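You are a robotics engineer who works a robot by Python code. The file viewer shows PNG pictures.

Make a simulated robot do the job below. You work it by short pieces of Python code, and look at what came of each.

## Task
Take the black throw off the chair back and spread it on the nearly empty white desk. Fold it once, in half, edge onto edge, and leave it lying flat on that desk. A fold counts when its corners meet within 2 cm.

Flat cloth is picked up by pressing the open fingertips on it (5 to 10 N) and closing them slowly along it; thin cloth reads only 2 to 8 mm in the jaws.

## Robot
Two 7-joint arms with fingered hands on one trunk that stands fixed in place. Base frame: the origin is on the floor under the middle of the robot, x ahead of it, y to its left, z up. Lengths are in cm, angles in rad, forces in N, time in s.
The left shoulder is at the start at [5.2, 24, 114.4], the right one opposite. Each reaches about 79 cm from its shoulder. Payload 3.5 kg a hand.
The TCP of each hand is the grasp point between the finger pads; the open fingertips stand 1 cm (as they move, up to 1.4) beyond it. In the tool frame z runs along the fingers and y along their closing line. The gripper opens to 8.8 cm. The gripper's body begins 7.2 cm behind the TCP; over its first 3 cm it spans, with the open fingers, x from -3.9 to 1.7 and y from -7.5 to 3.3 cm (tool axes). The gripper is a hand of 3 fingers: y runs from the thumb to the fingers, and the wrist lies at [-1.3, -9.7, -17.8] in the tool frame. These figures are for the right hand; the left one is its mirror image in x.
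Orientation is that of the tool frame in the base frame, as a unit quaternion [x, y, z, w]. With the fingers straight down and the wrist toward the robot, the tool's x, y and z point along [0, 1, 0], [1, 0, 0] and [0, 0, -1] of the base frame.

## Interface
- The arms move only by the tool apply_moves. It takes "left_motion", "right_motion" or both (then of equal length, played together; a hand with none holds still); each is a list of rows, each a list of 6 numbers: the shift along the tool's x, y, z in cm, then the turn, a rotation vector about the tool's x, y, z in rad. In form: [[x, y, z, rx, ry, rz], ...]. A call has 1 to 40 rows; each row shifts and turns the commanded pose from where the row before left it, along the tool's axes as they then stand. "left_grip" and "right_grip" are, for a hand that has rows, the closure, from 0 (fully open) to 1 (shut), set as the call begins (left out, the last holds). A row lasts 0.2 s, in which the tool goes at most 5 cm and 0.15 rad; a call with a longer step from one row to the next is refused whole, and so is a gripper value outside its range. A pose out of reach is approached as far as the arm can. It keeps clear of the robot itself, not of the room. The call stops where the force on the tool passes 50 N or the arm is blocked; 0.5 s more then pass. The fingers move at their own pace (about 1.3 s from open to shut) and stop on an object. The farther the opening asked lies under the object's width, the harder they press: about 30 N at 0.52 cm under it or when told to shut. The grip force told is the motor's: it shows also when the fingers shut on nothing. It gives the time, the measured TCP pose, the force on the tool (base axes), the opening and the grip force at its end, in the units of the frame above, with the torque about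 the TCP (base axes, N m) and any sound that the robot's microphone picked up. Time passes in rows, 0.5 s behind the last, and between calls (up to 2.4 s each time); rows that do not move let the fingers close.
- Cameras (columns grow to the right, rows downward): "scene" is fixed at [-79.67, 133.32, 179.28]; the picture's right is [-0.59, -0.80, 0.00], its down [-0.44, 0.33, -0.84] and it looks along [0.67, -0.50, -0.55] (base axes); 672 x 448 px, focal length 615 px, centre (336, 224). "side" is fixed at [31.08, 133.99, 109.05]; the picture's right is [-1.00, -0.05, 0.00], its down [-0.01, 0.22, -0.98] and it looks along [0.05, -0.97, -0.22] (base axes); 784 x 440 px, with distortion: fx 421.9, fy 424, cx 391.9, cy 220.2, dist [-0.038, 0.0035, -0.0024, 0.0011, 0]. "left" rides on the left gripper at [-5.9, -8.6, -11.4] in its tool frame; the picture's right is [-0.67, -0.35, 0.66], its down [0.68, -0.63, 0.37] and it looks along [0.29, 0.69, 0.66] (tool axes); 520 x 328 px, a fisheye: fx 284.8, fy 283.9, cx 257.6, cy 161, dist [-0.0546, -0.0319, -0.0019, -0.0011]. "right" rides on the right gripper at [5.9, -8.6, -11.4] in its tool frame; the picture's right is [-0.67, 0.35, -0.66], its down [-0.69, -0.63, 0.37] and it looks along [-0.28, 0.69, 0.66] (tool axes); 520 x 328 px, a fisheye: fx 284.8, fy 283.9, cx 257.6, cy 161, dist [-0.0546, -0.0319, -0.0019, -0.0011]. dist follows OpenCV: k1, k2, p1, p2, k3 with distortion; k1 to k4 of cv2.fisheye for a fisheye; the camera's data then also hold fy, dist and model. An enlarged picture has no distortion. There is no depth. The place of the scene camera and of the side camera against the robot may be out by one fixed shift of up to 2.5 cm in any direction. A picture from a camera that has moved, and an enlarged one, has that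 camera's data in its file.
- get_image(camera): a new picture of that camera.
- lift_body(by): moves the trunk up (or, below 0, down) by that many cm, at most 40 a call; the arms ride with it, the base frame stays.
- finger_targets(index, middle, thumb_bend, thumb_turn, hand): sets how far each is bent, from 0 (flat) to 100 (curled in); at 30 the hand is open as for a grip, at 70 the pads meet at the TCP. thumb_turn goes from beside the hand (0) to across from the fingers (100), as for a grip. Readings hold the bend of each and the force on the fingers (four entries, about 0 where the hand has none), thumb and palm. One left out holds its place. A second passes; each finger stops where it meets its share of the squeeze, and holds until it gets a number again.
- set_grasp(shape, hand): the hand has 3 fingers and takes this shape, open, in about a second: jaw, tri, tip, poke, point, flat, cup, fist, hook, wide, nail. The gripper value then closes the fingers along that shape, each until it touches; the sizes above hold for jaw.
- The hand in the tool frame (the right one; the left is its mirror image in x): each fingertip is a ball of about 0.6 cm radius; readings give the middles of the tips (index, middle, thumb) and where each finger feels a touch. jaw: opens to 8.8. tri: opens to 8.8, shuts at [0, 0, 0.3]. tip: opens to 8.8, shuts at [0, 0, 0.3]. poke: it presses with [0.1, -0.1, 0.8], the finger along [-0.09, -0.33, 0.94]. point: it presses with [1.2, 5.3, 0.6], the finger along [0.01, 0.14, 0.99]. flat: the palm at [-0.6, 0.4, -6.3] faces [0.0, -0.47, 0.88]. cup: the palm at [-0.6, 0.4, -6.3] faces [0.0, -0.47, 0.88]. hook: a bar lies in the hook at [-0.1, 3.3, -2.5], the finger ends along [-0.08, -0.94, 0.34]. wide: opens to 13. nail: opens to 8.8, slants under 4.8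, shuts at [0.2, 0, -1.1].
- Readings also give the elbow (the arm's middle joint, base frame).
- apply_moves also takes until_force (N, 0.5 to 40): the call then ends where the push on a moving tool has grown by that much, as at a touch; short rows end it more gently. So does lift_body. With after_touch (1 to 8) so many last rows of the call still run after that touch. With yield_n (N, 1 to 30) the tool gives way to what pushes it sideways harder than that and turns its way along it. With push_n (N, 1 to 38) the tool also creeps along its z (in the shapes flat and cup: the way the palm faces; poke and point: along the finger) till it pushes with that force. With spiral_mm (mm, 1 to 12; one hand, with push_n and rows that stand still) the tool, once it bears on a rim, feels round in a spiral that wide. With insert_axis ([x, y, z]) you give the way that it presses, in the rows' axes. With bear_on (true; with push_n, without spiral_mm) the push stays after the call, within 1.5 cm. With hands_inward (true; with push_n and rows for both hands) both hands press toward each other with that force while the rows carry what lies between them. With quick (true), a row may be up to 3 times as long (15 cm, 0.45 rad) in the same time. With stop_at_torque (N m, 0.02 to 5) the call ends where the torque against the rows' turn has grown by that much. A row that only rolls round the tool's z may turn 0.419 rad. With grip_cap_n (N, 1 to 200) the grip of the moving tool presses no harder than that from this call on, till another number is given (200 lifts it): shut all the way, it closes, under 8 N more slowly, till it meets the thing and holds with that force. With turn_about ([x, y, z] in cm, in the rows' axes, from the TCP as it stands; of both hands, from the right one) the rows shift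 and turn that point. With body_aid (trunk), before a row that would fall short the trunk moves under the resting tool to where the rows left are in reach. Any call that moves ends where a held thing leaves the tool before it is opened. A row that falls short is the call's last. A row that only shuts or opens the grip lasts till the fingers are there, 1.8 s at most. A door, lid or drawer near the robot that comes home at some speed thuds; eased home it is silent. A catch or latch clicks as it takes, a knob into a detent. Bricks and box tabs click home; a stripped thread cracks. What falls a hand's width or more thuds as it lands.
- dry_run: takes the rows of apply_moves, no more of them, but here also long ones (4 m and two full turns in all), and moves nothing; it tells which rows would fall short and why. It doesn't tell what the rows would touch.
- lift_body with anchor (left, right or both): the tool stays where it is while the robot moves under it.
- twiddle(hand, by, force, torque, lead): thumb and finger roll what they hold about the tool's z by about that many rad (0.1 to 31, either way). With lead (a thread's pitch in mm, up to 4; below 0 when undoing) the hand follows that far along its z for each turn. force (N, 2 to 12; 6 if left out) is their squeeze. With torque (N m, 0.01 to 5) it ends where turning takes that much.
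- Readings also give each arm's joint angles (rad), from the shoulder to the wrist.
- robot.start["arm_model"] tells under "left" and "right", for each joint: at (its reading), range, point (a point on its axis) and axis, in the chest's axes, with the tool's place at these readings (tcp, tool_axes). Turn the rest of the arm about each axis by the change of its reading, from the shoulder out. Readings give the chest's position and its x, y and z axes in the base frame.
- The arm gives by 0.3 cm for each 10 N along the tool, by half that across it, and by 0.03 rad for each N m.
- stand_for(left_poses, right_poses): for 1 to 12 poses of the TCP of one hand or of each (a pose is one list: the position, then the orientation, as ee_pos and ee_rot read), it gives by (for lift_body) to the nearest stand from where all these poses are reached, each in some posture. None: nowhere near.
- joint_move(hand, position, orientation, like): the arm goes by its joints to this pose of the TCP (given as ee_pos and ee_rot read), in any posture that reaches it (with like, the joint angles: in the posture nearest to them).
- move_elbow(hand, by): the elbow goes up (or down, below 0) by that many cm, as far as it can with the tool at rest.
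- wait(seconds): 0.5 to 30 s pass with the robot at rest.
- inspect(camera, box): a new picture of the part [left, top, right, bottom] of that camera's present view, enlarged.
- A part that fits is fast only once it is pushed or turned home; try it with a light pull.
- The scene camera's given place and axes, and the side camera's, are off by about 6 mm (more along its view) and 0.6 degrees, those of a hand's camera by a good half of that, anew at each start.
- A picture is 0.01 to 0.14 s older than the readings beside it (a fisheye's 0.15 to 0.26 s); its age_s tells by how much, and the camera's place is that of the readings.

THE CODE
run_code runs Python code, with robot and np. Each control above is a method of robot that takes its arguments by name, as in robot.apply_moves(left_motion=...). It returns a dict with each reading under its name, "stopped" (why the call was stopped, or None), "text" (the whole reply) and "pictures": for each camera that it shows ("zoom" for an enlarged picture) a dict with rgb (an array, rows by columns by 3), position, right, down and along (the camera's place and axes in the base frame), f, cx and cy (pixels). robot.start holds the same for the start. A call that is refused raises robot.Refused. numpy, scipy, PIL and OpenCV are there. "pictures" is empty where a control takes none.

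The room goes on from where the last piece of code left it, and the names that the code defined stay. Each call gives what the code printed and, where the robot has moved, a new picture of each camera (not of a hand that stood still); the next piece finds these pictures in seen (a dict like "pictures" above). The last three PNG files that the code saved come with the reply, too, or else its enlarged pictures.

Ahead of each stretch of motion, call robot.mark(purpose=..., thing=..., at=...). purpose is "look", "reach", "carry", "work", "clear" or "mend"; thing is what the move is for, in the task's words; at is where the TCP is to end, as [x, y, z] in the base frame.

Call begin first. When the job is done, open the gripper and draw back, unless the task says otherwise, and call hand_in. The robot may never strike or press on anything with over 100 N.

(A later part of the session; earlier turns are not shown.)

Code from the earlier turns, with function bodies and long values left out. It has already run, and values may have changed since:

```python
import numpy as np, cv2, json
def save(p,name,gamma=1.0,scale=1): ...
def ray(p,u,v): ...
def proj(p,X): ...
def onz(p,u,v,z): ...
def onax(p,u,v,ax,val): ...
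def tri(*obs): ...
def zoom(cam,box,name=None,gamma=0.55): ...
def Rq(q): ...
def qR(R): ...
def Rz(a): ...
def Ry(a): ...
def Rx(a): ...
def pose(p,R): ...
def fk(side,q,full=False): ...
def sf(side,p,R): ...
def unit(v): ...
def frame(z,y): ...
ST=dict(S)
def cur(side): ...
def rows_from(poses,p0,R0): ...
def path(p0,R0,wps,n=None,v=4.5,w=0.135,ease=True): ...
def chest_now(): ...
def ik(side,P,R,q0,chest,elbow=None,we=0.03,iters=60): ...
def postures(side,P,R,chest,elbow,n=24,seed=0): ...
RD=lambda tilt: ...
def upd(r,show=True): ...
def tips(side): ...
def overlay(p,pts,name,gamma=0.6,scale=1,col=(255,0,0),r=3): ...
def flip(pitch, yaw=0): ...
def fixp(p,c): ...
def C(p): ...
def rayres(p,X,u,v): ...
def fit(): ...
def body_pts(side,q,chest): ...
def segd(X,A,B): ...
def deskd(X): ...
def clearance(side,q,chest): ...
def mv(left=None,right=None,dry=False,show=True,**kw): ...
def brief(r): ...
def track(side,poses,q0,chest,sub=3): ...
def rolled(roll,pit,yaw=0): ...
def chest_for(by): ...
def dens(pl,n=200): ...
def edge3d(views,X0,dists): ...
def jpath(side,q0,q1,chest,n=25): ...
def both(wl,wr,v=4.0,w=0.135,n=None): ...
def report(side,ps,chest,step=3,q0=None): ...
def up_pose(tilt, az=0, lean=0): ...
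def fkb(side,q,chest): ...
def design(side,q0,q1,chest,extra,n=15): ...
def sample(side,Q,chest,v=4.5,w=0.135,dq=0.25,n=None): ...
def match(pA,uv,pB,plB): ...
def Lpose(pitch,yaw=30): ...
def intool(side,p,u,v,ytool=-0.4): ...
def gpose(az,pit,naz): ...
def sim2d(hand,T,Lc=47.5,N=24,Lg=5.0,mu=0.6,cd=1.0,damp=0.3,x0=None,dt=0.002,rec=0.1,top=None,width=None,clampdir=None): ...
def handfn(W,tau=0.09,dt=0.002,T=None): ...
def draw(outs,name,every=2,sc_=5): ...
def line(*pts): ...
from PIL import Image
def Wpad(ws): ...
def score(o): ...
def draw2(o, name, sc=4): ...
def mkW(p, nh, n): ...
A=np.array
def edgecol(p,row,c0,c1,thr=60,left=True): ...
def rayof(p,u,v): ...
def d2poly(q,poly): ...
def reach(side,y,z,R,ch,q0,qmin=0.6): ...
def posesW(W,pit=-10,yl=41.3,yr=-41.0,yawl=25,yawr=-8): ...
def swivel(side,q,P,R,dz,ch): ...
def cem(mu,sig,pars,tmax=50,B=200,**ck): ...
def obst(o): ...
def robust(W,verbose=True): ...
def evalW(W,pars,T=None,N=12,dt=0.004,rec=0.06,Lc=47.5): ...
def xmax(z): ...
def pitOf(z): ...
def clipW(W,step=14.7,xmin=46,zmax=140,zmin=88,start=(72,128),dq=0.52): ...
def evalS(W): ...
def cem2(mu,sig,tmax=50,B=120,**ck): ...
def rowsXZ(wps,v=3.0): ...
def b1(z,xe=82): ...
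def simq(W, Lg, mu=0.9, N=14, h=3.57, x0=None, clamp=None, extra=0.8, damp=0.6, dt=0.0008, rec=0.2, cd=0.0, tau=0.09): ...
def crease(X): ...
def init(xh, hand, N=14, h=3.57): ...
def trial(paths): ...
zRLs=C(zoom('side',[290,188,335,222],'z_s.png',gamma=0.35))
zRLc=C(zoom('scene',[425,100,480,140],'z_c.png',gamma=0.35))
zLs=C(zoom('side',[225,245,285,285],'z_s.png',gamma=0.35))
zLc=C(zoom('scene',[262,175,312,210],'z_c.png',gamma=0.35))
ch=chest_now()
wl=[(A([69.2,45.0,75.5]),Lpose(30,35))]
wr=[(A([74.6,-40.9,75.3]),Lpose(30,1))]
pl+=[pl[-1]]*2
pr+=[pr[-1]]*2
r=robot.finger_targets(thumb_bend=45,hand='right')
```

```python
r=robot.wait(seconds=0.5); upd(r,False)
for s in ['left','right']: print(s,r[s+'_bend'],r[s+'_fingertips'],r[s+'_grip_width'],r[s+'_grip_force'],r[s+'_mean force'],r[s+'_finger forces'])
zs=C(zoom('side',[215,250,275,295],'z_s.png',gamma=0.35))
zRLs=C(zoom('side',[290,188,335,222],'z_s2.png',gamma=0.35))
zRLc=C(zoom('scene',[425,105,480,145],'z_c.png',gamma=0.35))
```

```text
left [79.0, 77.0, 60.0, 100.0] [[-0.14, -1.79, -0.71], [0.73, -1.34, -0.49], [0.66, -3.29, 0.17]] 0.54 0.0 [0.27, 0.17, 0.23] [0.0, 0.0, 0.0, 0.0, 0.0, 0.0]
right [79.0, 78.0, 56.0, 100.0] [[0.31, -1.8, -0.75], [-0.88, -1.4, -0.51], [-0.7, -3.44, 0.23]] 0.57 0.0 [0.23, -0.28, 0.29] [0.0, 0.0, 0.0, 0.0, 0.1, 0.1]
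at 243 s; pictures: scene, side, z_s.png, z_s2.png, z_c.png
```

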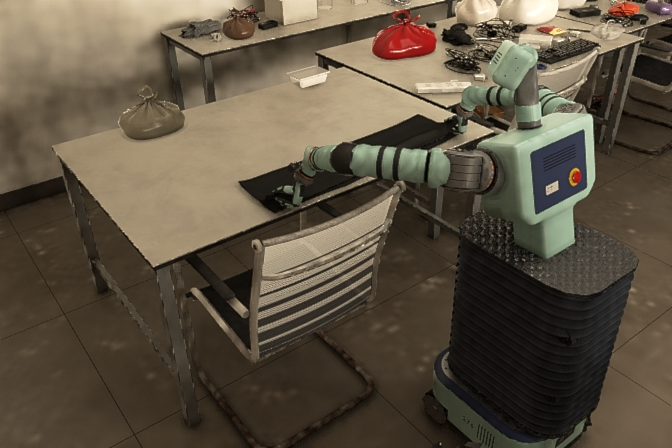

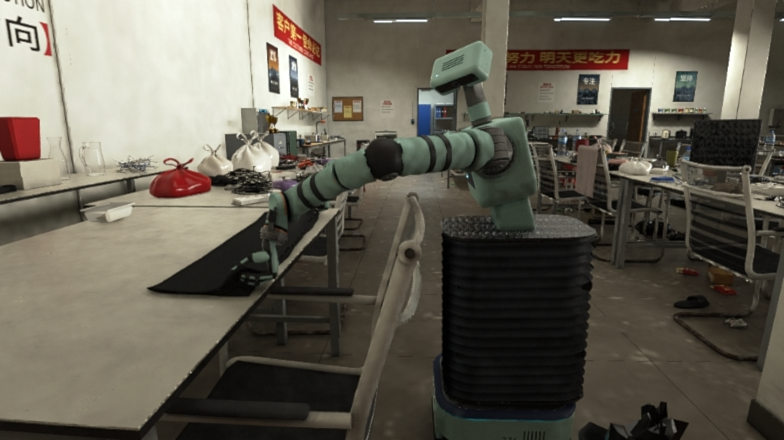

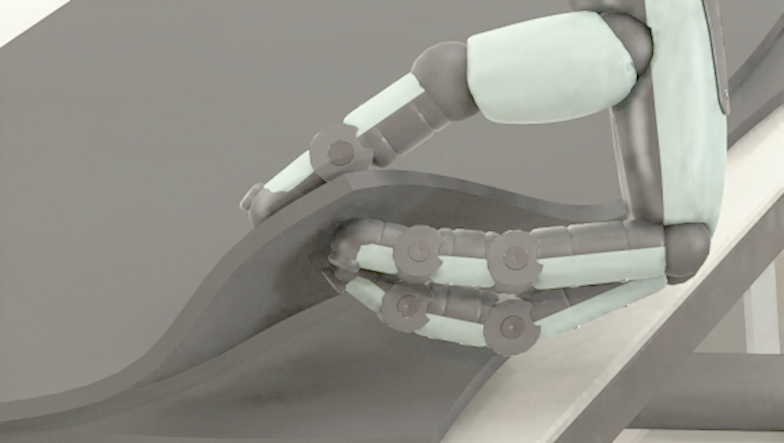

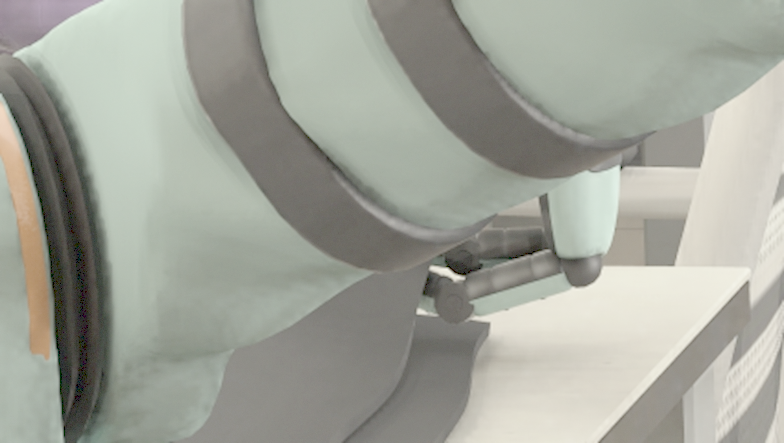

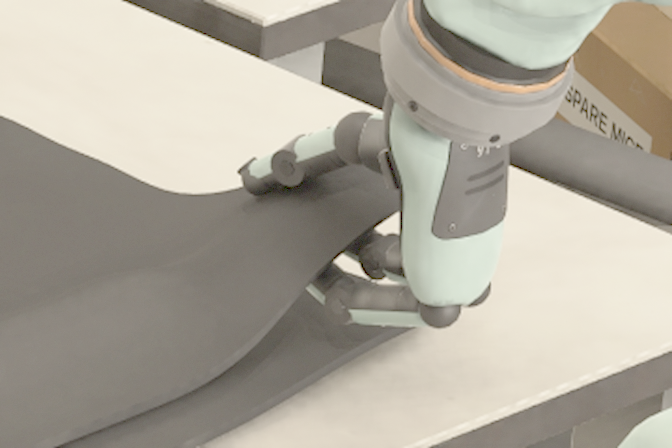

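```python
for s in ['left','right']:
    r=robot.finger_targets(index=74,middle=74,thumb_bend=25,hand=s); upd(r,False)
    print(s,r[s+'_bend'],r[s+'_fingertips'],r[s+'_grip_width'],r[s+'_grip_force'],r[s+'_ft_force'])
zs=C(zoom('side',[195,240,295,305],'z_s.png',gamma=0.35))
zl=zoom('left',[190,100,370,280],'z_l.png',gamma=0.35)
zr=zoom('right',[150,100,330,280],'z_r.png',gamma=0.35)
```

```text
left [74.0, 74.0, 30.0, 100.0] [[-0.55, -0.19, -0.06], [0.86, 0.01, -0.26], [1.08, -5.23, -0.14]] 3.74 0.8 [0.3, -0.6, 3.2]
right [74.0, 74.0, 34.0, 100.0] [[0.39, -0.24, -0.18], [-0.95, -0.16, -0.31], [-0.95, -5.26, -0.16]] 3.73 0.0 [0.4, 0.1, 1.1]
at 246 s; pictures: scene, right, left, side, z_s.png, z_l.png, z_r.png
```

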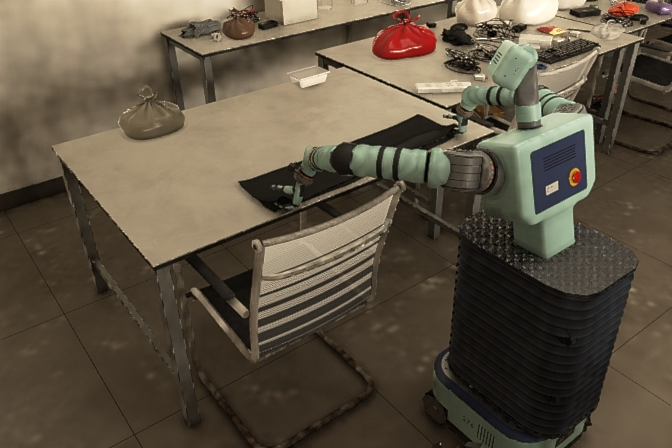

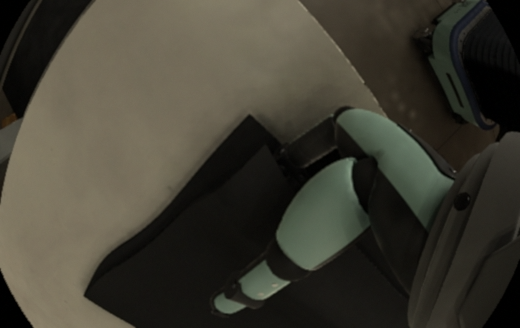

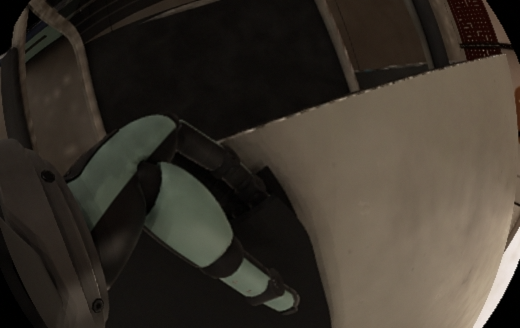

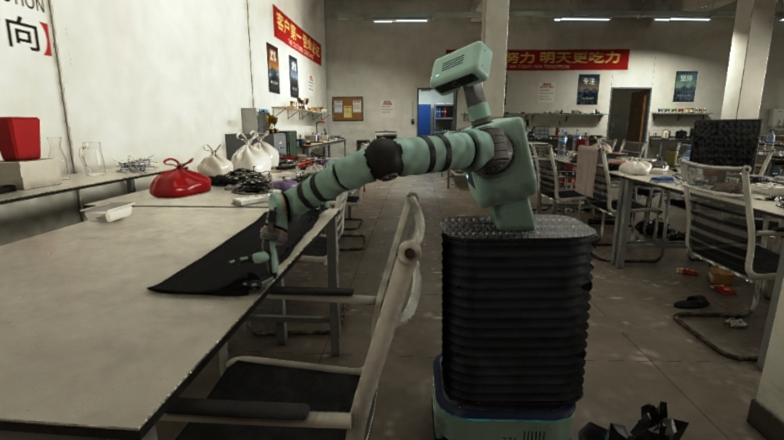

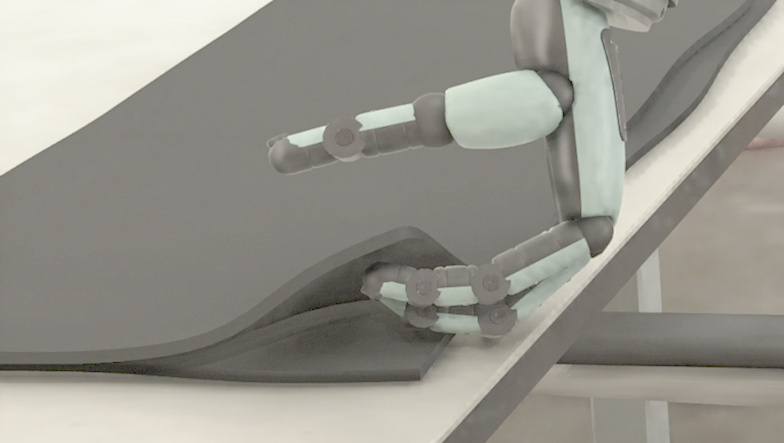

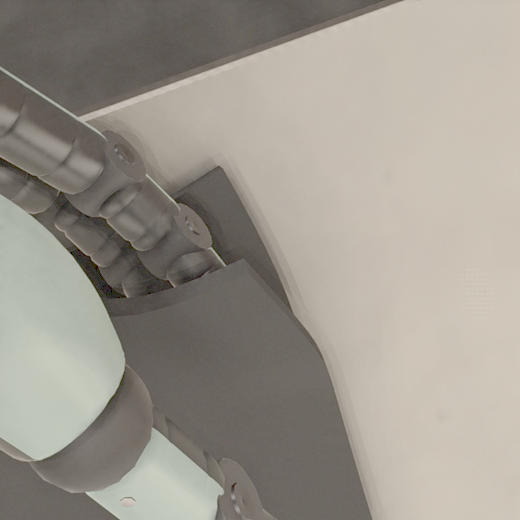

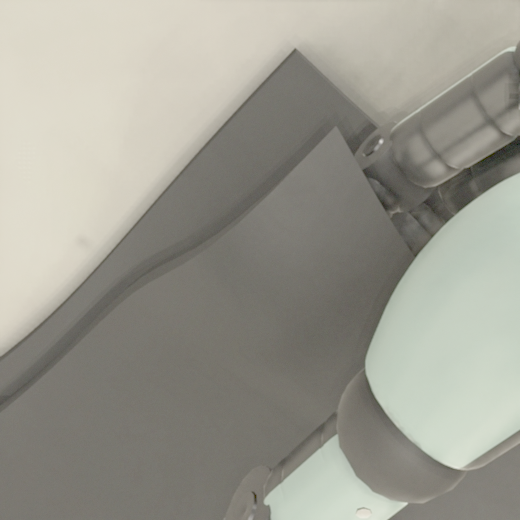

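```python
ch=chest_now()
PL,RL_=cur('left');PR,RR_=cur('right')
pl=path(PL,RL_,[(PL+A([0,0,0.8]),Lpose(30,35))],n=2,ease=False);pr=path(PR,RR_,[(PR+A([0,0,0.6]),Lpose(30,1))],n=2,ease=False)
pl+=path(*pl[-1],[(A([65.0,46.2,76.2]),Lpose(30,35)),(A([61.0,47.0,77.5]),Lpose(30,35))],n=8,ease=False)
pr+=path(*pr[-1],[(A([70.0,-43.3,75.9]),Lpose(30,1)),(A([65.0,-45.0,77.0]),Lpose(30,1))],n=8,ease=False)
report('left',pl,ch,3);report('right',pr,ch,3)
robot.mark(purpose='clear',thing='black throw',at=[65,-45,77])
r=mv(left=pl,right=pr)
zs=C(zoom('side',[135,190,345,310],'z_s.png',gamma=0.4))
zl=zoom('left',[220,130,420,328],'z_l.png',gamma=0.35)
zr=zoom('right',[80,110,300,328],'z_r.png',gamma=0.35)
```

```text
l 0 [69.33 45.01 75.98] [ 1.61  1.04 -1.71  1.11  1.57 -1.3  -1.65] [ 36.95  40.3  103.27] e0.00 chair 3.6 upper desk -1.6 fing
l 3 [67.22 45.63 76.22] [ 1.62  1.13 -1.72  1.25  1.54 -1.31 -1.59] [ 35.54  42.2  104.31] e0.00 chair 4.4 upper desk -1.3 fing
l 6 [64.02 46.42 76.3 ] [ 1.62  1.23 -1.75  1.43  1.49 -1.31 -1.5 ] [ 33.48  44.46 105.49] e0.00 chair 5.3 upper desk 1.9 fing
l 9 [61.  47.  77.5] [ 1.64  1.34 -1.76  1.6   1.47 -1.34 -1.44] [ 31.22  46.38 106.99] e0.00 chair 5.5 fore desk 4.9 fing
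r 0 [ 74.68 -40.97  75.62] [ 1.44  1.01 -1.29  0.87  1.85 -1.09 -2.68] [ 36.2  -41.44  99.65] e0.00 chair 47.3 upper desk -1.6 fing
r 3 [ 72.34 -42.24  75.9 ] [ 1.4   1.13 -1.3   1.04  1.83 -1.06 -2.62] [ 34.15 -44.14 100.57] e0.00 chair 48.0 upper desk -1.6 fing
r 6 [ 68.68 -43.82  76.01] [ 1.35  1.28 -1.31  1.25  1.8  -1.02 -2.56] [ 31.04 -47.24 101.87] e0.00 chair 48.8 upper desk -1.6 fing
r 9 [ 65. -45.  77.] [ 1.32  1.42 -1.31  1.44  1.77 -0.99 -2.51] [ 27.86 -49.59 103.71] e0.00 chair 49.5 upper desk 0.9 fing
t 249.6 stopped None
left [60.85, 46.89, 77.26] [0.69, -0.477, 0.15, -0.523] F [0.1, -0.4, 0.6] w 3.74 gf 0.0 ff [0.0, 0.0, 0.1, 0.0, 0.0, 0.0] 
    q [1.667, 1.344, -1.789, 1.618, 1.477, -1.356, -1.414] elbow [31.11, 46.72, 107.28]
right [64.91, -44.89, 76.92] [0.614, -0.611, 0.349, -0.357] F [0.3, 0.2, 0.2] w 3.73 gf 0.0 ff [0.0, 0.0, 0.1, 0.1, 0.0, 0.0] 
    q [1.33, 1.435, -1.325, 1.452, 1.778, -0.977, -2.498] elbow [27.23, -49.47, 104.17]
{"left joints allow a turn about the tool's z of": [3.142, -6.283], "right joints allow a turn about the tool's z of": [6.283, -3.84]}
chest [6.13, 0.04, 103.78] [-12.5, 33.0]
at 250 s; pictures: scene, right, left, side, z_s.png, z_l.png, z_r.png
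```

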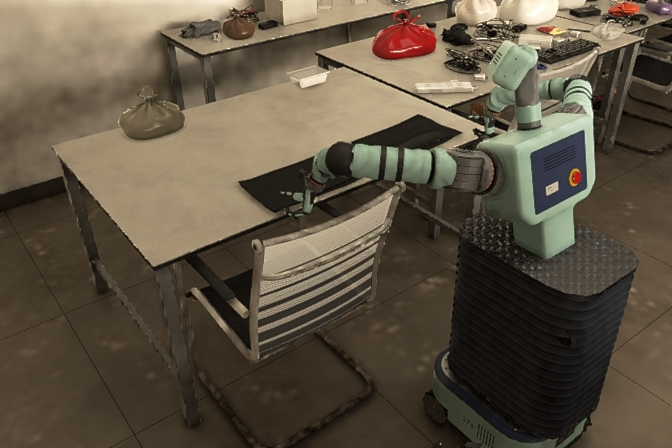

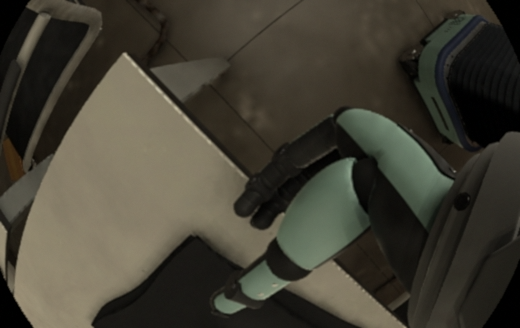

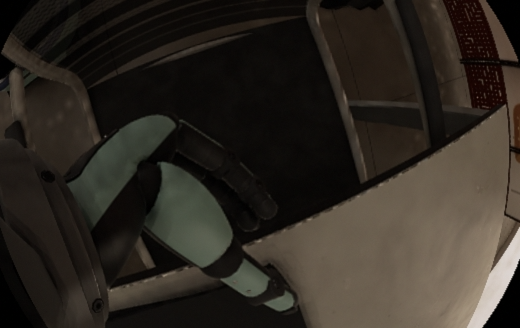

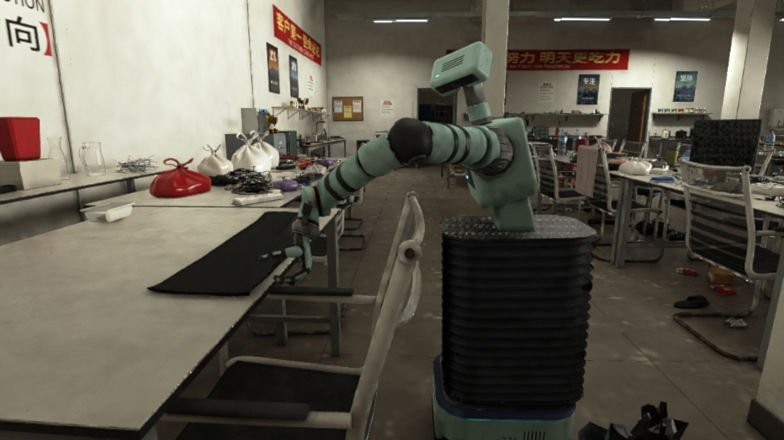

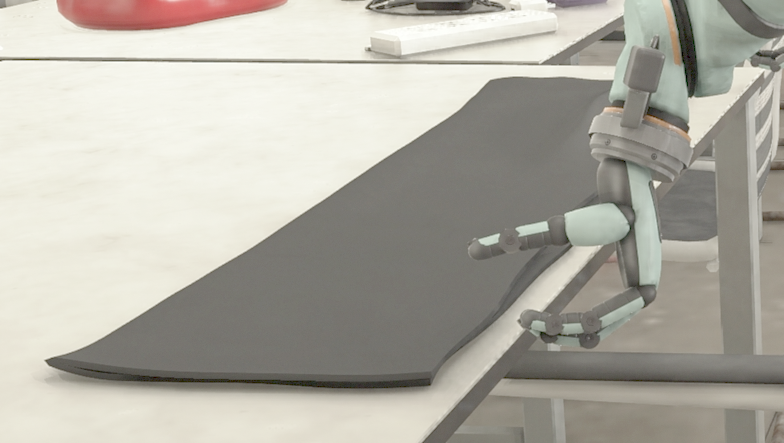

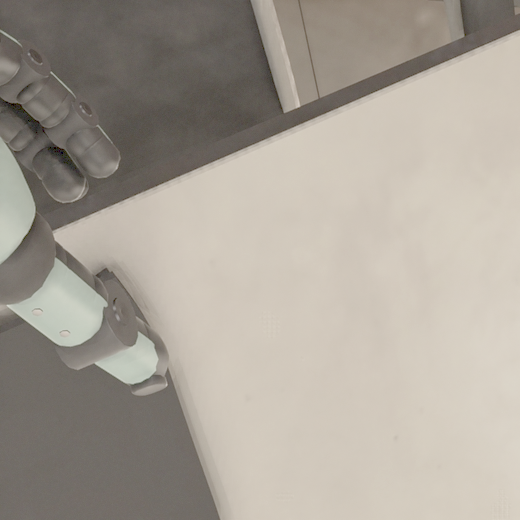

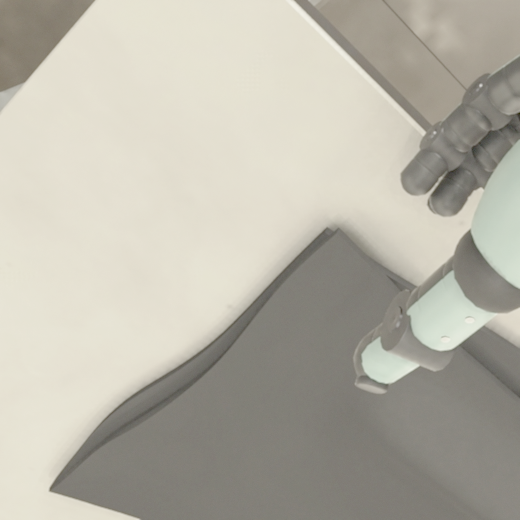

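```python
a1=C(zoom('side',[230,280,270,305],'a1.png',gamma=0.4))
a2=C(zoom('scene',[255,198,295,224],'a2.png',gamma=0.4))
a3=zoom('right',[170,215,220,265],'a3.png',gamma=0.35)
a4=C(zoom('scene',[440,120,480,146],'a4.png',gamma=0.4))
im=Image.new('RGB',(1456,970))
for i,n in enumerate(['a1.png','a2.png','a3.png','a4.png']):
    im.paste(Image.open(n),((i%2)*784,(i//2)*448))
zs=C(zoom('side',[215,205,335,300],'z_s.png',gamma=0.35))
zr=zoom('right',[200,200,420,328],'z_r.png',gamma=0.35)
im.save('m.png')
```

```text
at 250 s; pictures: z_s.png, z_r.png, m.png
```

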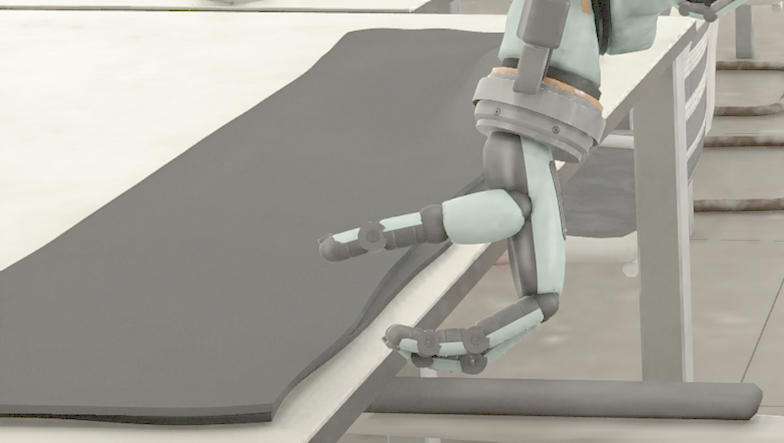

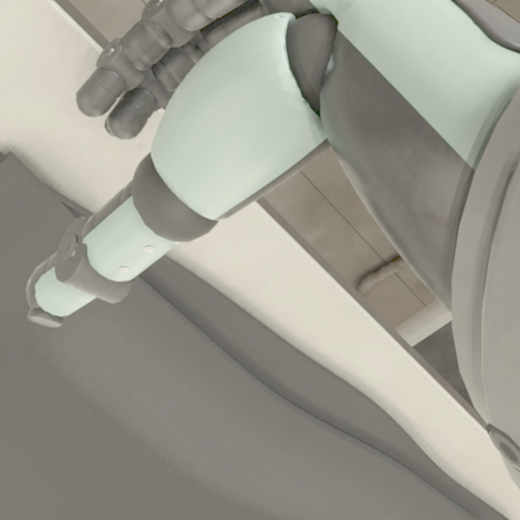

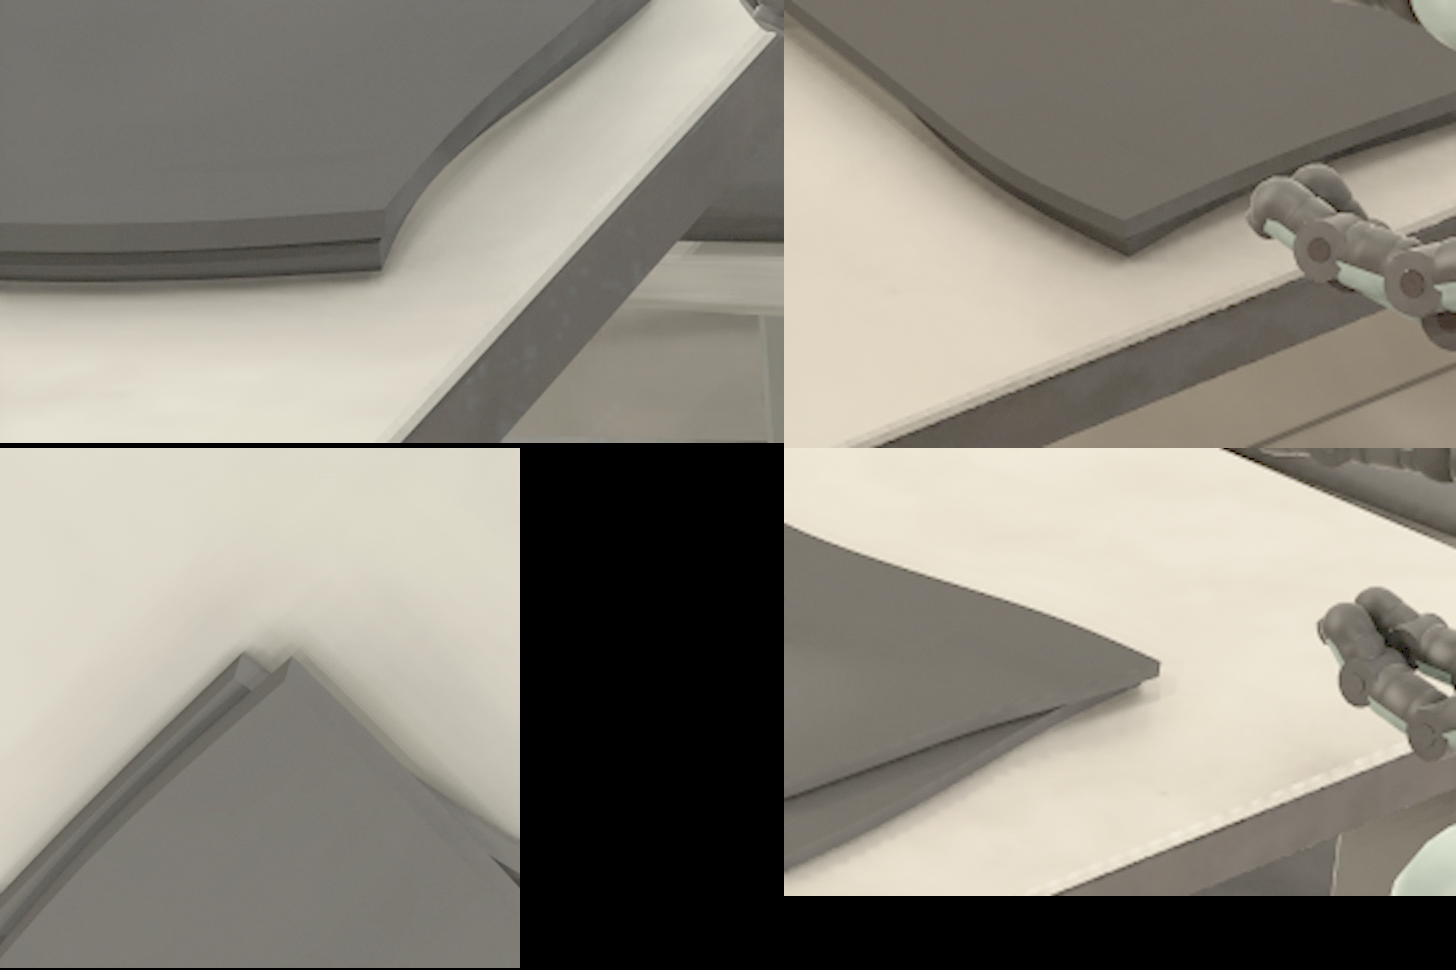

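```python
print('R corners',onz(a3,293,657-448,74.2).round(2),onz(a3,245,653-448,73.5).round(2))
print('L top',tri((a1,385,210),(a2,1127-784,220)),'L bottom',tri((a1,381,240),(a2,1130-784,240)))
print('top edge',[onz(zr,u,v,74.3).round(1).tolist() for u,v in [(150,285),(225,355),(300,410),(380,450),(460,510)]])
print('bottom edge',[onz(zr,u,v,73.5).round(1).tolist() for u,v in [(175,262),(230,300),(300,352),(385,408),(440,470),(500,515)]])
zc=C(zoom('scene',[355,105,475,165],'z_c.png',gamma=0.3))
zc2=C(zoom('scene',[230,150,390,220],'z_c2.png',gamma=0.3))
zl=zoom('left',[60,240,300,328],'z_l.png',gamma=0.3)
```

```text
R corners [ 70.01 -44.64  74.2 ] [ 70.79 -44.72  73.5 ]
L top (array([66.94, 46.89, 74.08]), [0.01, 0.01]) L bottom (array([67.06, 46.79, 73.54]), [0.04, 0.04])
top edge [[70.6, -35.4, 74.3], [71.0, -29.3, 74.3], [70.7, -23.1, 74.3], [69.5, -17.0, 74.3], [69.1, -8.0, 74.3]]
bottom edge [[69.4, -35.0, 73.5], [69.1, -31.2, 73.5], [68.7, -25.7, 73.5], [67.8, -18.5, 73.5], [68.4, -10.8, 73.5], [68.0, -3.4, 73.5]]
at 250 s; pictures: z_c.png, z_c2.png, z_l.png
```

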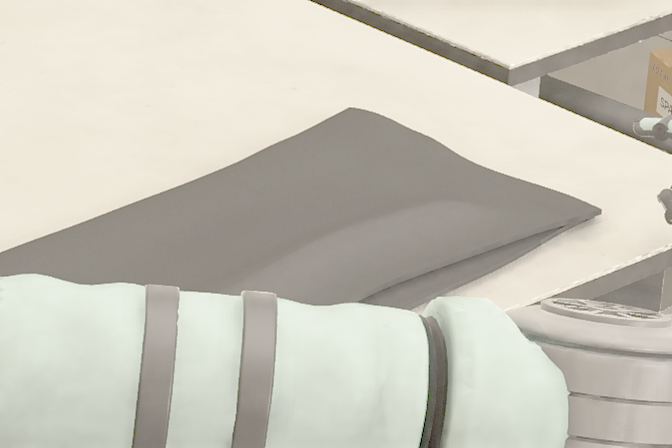

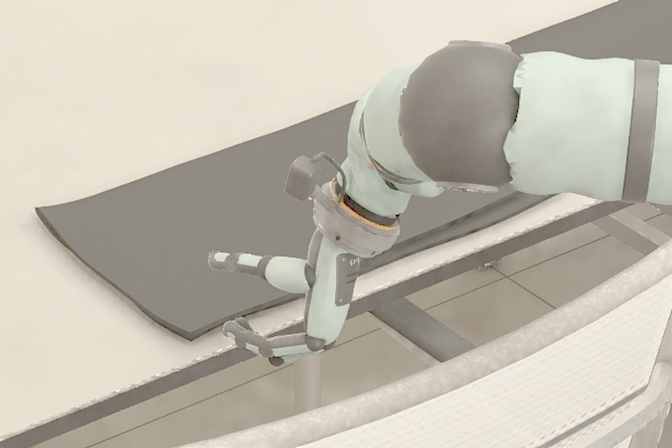

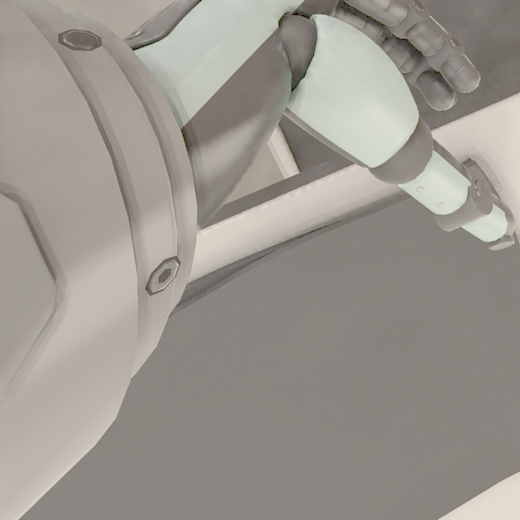

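```python
ch=chest_now()
PL,RL_=cur('left')
pl=path(PL,RL_,[(A([58.5,47,87]),Lpose(25,30)),(A([55,46,104]),Lpose(15,22))],v=4.0)
report('left',pl,ch,2)
robot.mark(purpose='clear',thing='black throw',at=[55,46,104])
r=mv(left=pl,left_grip=0.0)
zs=C(zoom('side',[230,200,335,262],'z_s.png',gamma=0.3))
zs2=C(zoom('side',[135,190,345,310],'z_s2.png',gamma=0.4))
zc=C(zoom('scene',[230,100,480,225],'z_c.png',gamma=0.35))
```

```text
l 0 [60.37 46.94 79.16] [ 1.69  1.4  -1.78  1.67  1.47 -1.36 -1.42] [ 30.31  47.17 108.14] e0.00 chair 6.2 fore desk 5.8 fing
l 2 [58.55 47.   86.78] [ 1.8   1.6  -1.73  1.86  1.52 -1.4  -1.5 ] [ 25.33  49.54 111.45] e0.00 chair 8.7 fore desk 11.4 fing
l 4 [56.89 46.78 94.43] [ 1.92  1.77 -1.66  1.99  1.62 -1.47 -1.59] [ 20.75  50.84 113.28] e0.00 chair 12.0 fore desk 18.3 fing
l 6 [ 55.36  46.19 102.08] [ 2.05  1.88 -1.57  2.04  1.75 -1.56 -1.68] [ 17.37  51.41 114.07] e0.00 chair 15.3 upper desk 25.5 fing
l 7 [ 55.  46. 104.] [ 2.08  1.9  -1.54  2.04  1.79 -1.58 -1.7 ] [ 16.79  51.48 114.18] e0.00 chair 15.5 upper desk 27.4 fing
t 251.6 stopped None
left [55.12, 46.03, 104.06] [0.63, -0.472, 0.319, -0.527] F [-0.2, -0.3, 0.0] w 8.54 gf 0.0 ff [0.0, 0.0, 0.0, 0.1, 0.0, 0.0] 
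    q [2.005, 1.897, -1.45, 2.035, 1.808, -1.59, -1.716] elbow [16.43, 51.65, 113.69]
right [64.9, -44.91, 76.91] [0.614, -0.611, 0.349, -0.357] F [-0.1, 0.0, 0.8] w 3.73 gf 0.1 ff [0.0, 0.0, 0.0, 0.0, 0.0, 0.0] 
    q [1.33, 1.433, -1.325, 1.449, 1.78, -0.977, -2.501] elbow [27.23, -49.47, 104.17]
{"left joints allow a turn about the tool's z of": [2.443, -4.887]}
chest [5.9, 0.15, 103.71] [-12.5, 33.0]
at 252 s; pictures: scene, left, side, z_s.png, z_s2.png, z_c.png
```

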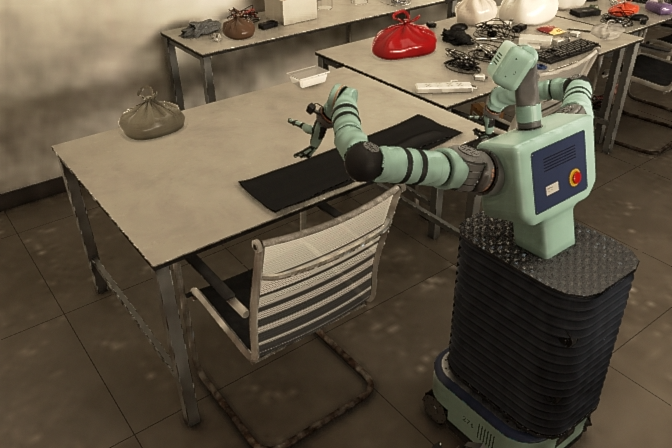

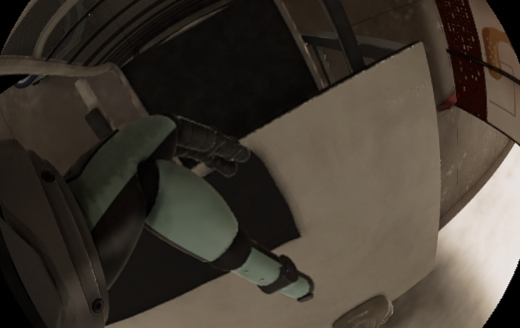

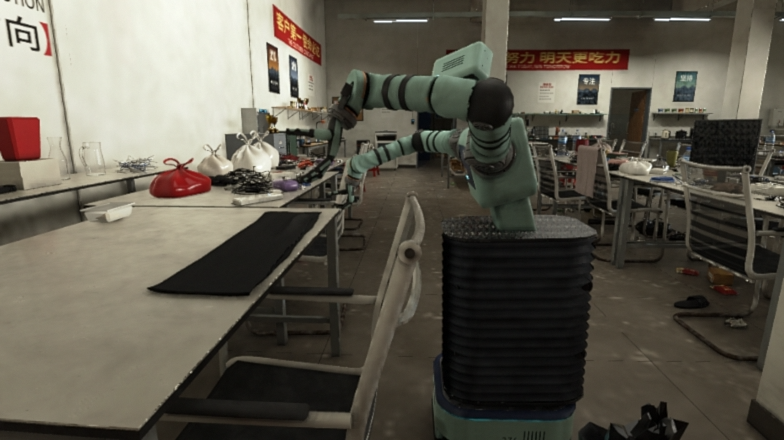

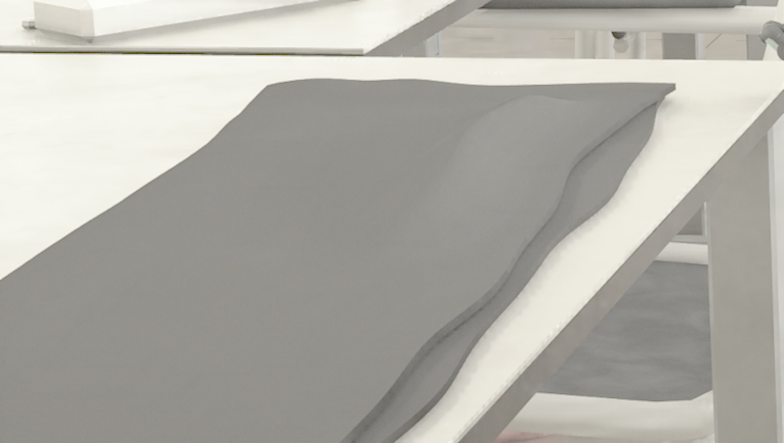

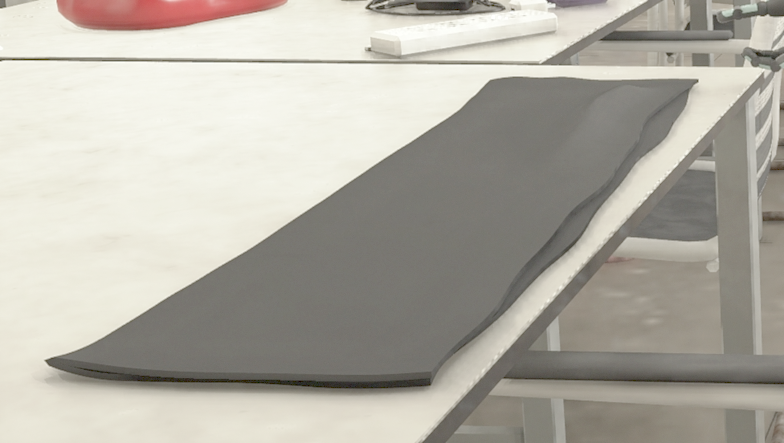

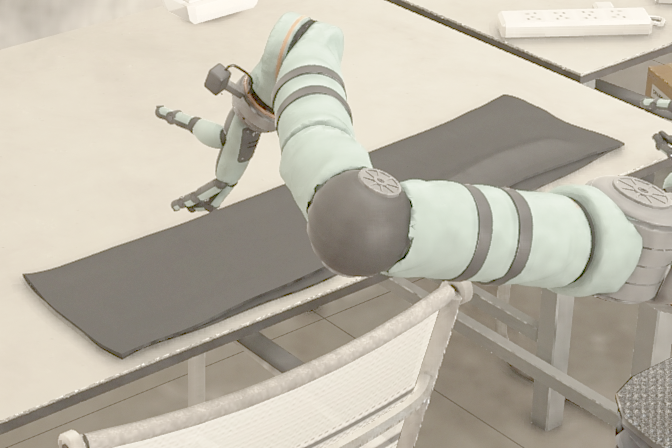

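```python
zs3=C(zoom('side',[275,205,325,240],'q1.png',gamma=1.0))
zc3=C(zoom('scene',[400,115,465,158],'q2.png',gamma=1.0))
zr3=zoom('right',[130,230,330,328],'q3.png',gamma=1.0)
def stretch(p,name):
    g=p['rgb'].astype(float).mean(2);m=g<70
    lo,hi=np.percentile(g[m],[2,98]);Image.fromarray(np.clip((g-lo)/(hi-lo)*220+15,0,255).astype('uint8')).save(name)
stretch(zs3,'q1.png');stretch(zc3,'q2.png');stretch(zr3,'q3.png')
print(tri((zs,535,96),(zc,548,141)))
```

```text
(array([ 76.4 , -33.77,  75.55]), [0.16, 0.16])
at 252 s; pictures: q1.png, q2.png, q3.png
```

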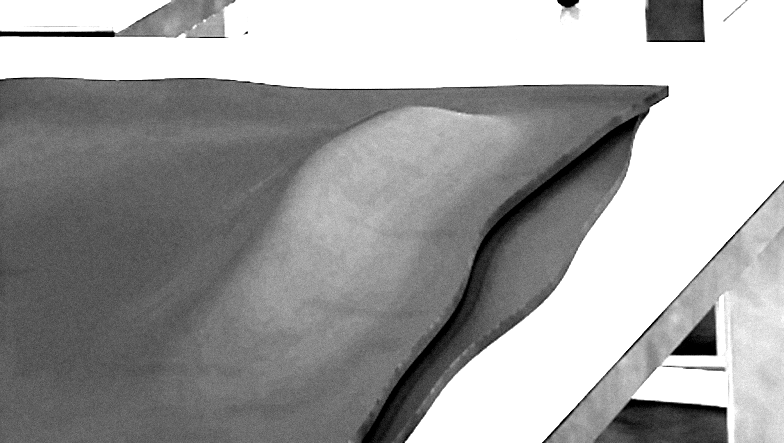

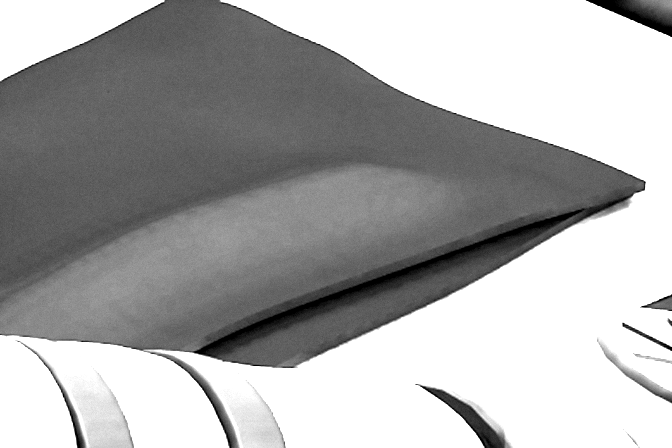

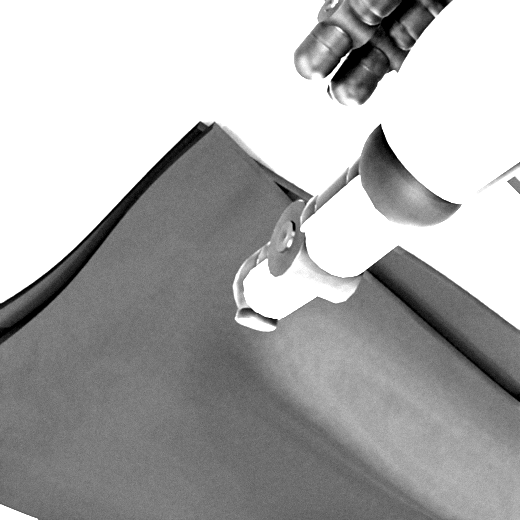

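```python
def match(pa,pts,pb,poly,zr_=(73,78)):
    out=[]
    for (u,v) in pts:
        zz=np.arange(zr_[0],zr_[1],0.05)
        dd=[d2poly(proj(pb,onz(pa,u,v,z))[0],A(poly,float)) for z in zz]
        i=np.argmin(dd);out.append((onz(pa,u,v,zz[i]).round(1).tolist(),round(float(dd[i]),1)))
    return out
crest_r=[(255,350),(275,385),(320,425),(380,470),(440,510)]
print('crest r-c',match(zr3,crest_r,zc3,[(400,168),(350,163),(270,177),(180,205),(90,255),(0,300)]))
print('crest c-s',match(zc3,[(350,163),(270,177),(180,205),(90,255)],zs3,[(470,115),(415,106),(340,130),(290,175),(255,235),(200,310)]))
print('top edge',match(zr3,[(368,272),(440,335),(515,398)],zc3,[(645,184),(520,217),(380,262),(260,312),(200,345)]))
print('top edge',match(zc3,[(520,217),(380,262),(260,312)],zs3,[(668,87),(560,165),(485,225),(462,290),(400,375),(360,435)]))
print('bottom edge',match(zc3,[(520,252),(400,312),(310,355)],zs3,[(648,110),(625,170),(580,235),(555,285),(470,345),(400,440)]))
print('desk',tri((zs,784,92),(zc,0,0)) if False else '', onz(zs3,700,41,72.5))
```

```text
crest r-c [([76.1, -36.5, 74.7], 13.6), ([76.0, -35.5, 75.6], 0.4), ([75.4, -33.6, 76.5], 0.1), ([74.4, -31.6, 77.5], 0.6), ([73.8, -28.9, 77.9], 6.4)]
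crest c-s [([80.3, -37.7, 73.6], 0.1), ([78.4, -31.4, 75.5], 12.9), ([76.5, -24.7, 76.9], 14.9), ([76.2, -19.9, 76.4], 0.1)]
top edge [([69.8, -37.4, 75.5], 0.3), ([69.7, -33.5, 75.8], 0.2), ([69.6, -29.2, 76.1], 0.3)]
top edge [([68.7, -34.9, 76.4], 16.7), ([66.9, -25.6, 77.9], 15.0), ([66.6, -19.2, 77.9], 2.6)]
bottom edge [([69.7, -36.2, 74.2], 0.5), ([68.6, -28.8, 74.3], 0.3), ([68.4, -23.9, 74.1], 0.2)]
desk  [ 73.   -60.71  72.5 ]
at 252 s; pictures: none, as the robot has not moved
```

```python
ch=chest_now()
PR,RR_=cur('right')
Rs_=Lpose(29,-8)
pr=path(PR,RR_,[(A([68.5,-39,80.5]),Lpose(30,-2)),(A([76,-29.5,81.0]),Lpose(29,-7)),(A([79.0,-27.3,78.8]),Rs_),(A([79.0,-27.3,76.3]),Rs_)],v=2.6)
print(len(pr));report('right',pr,ch,2)
pr_b=path(*pr[-1],[(A([70.0,-27.3,76.3]),Rs_)],n=7,ease=False)
report('right',pr+pr_b,ch,50)
r=mv(right=pr,dry=True)
```

```text
12
r 0 [ 65.38 -44.04  77.64] [ 1.36  1.41 -1.33  1.44  1.77 -1.01 -2.46] [ 28.24 -49.   103.91] e0.00 chair 49.2 upper desk 0.7 fing
r 2 [ 67.57 -40.41  80.12] [ 1.46  1.34 -1.34  1.43  1.75 -1.13 -2.31] [ 30.55 -47.35 104.38] e0.00 chair 48.7 upper desk 1.7 fing
r 4 [ 70.31 -36.38  80.73] [ 1.53  1.2  -1.36  1.36  1.71 -1.2  -2.18] [ 33.68 -44.53 103.93] e0.00 chair 48.0 upper desk 2.3 fing
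r 6 [ 73.26 -32.44  80.94] [ 1.59  1.05 -1.38  1.22  1.69 -1.26 -2.11] [ 36.77 -40.76 103.32] e0.00 chair 47.1 upper desk 2.5 fing
r 8 [ 76.69 -28.93  80.86] [ 1.64  0.85 -1.39  0.98  1.69 -1.28 -2.12] [ 39.62 -35.61 102.43] e0.00 chair 45.9 upper desk 2.4 fing
r 10 [ 79.   -27.3   77.53] [ 1.62  0.66 -1.38  0.68  1.67 -1.22 -2.24] [ 41.1  -30.47  99.93] e0.00 chair 44.7 upper desk -0.9 fing
r 11 [ 79.  -27.3  76.3] [ 1.61  0.64 -1.38  0.64  1.66 -1.19 -2.26] [ 41.1  -30.01  99.23] e0.00 chair 44.5 upper desk -1.6 fing
r 0 [ 65.38 -44.04  77.64] [ 1.36  1.41 -1.33  1.44  1.77 -1.01 -2.46] [ 28.24 -49.   103.91] e0.00 chair 49.2 upper desk 0.7 fing
r 18 [ 70.  -27.3  76.3] [ 1.57  1.   -1.48  1.4   1.52 -1.24 -1.78] [ 37.39 -39.74 102.02] e0.00 chair 46.8 upper desk -1.6 fing
every row is in reach
right fingertips at the last pose, as now bent (base frame): [[78.9, -27.6, 76.7], [78.9, -26.3, 76.6], [81.6, -26.2, 80.9]]
at 252 s; pictures: scene, side
```

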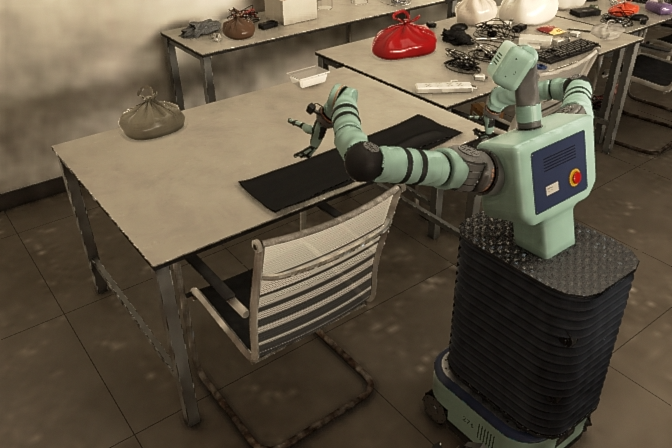

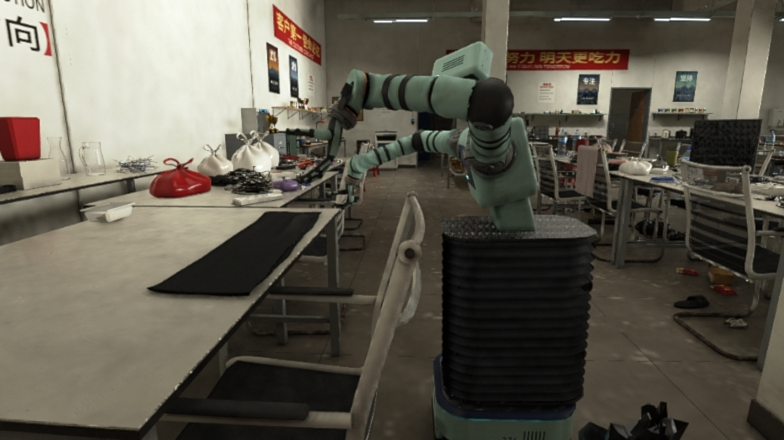

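```python
pr=path(PR,RR_,[(A([68.5,-39,80.5]),Lpose(30,-2)),(A([76,-29.5,81.2]),Lpose(29,-7)),(A([79.0,-27.3,79.3]),Rs_)],v=2.8)
pr+=path(*pr[-1],[(A([78.8,-27.3,76.4]),Rs_)],n=4,ease=False);pr+=[pr[-1]]*2
robot.mark(purpose='work',thing='black throw: smooth it flat',at=[78.8,-27.3,76.4])
r=mv(right=pr)
zs3=C(zoom('side',[265,200,335,250],'q1.png',gamma=1.0))
zc3=C(zoom('scene',[385,110,470,166],'q2.png',gamma=1.0))
stretch(zs3,'q1.png');stretch(zc3,'q2.png')
```

```text
t 255.6 stopped None
left [54.98, 46.16, 104.05] [0.63, -0.472, 0.319, -0.528] F [-0.8, 0.4, -0.4] w 8.54 gf 0.0 ff [0.0, 0.0, 0.1, 0.1, 0.1, 0.0] 
    q [2.005, 1.899, -1.452, 2.039, 1.805, -1.59, -1.714] elbow [16.43, 51.65, 113.69]
right [78.79, -27.13, 76.54] [-0.583, 0.631, -0.401, 0.318] F [-0.8, -0.7, -0.5] w 3.73 gf 0.1 ff [0.0, 0.0, 0.1, 0.0, 0.0, 0.0] 
    q [1.599, 0.679, -1.365, 0.723, 1.639, -1.204, -2.22] elbow [40.56, -31.19, 99.79]
{'left_mean force': [0.05, -0.16, 0.08], 'right_mean force': [-0.36, 0.11, 0.13], "right joints allow a turn about the tool's z of": [3.665, -3.142]}
chest [5.96, 0.06, 103.75] [-12.5, 33.0]
at 256 s; pictures: scene, right, side, q1.png, q2.png
```

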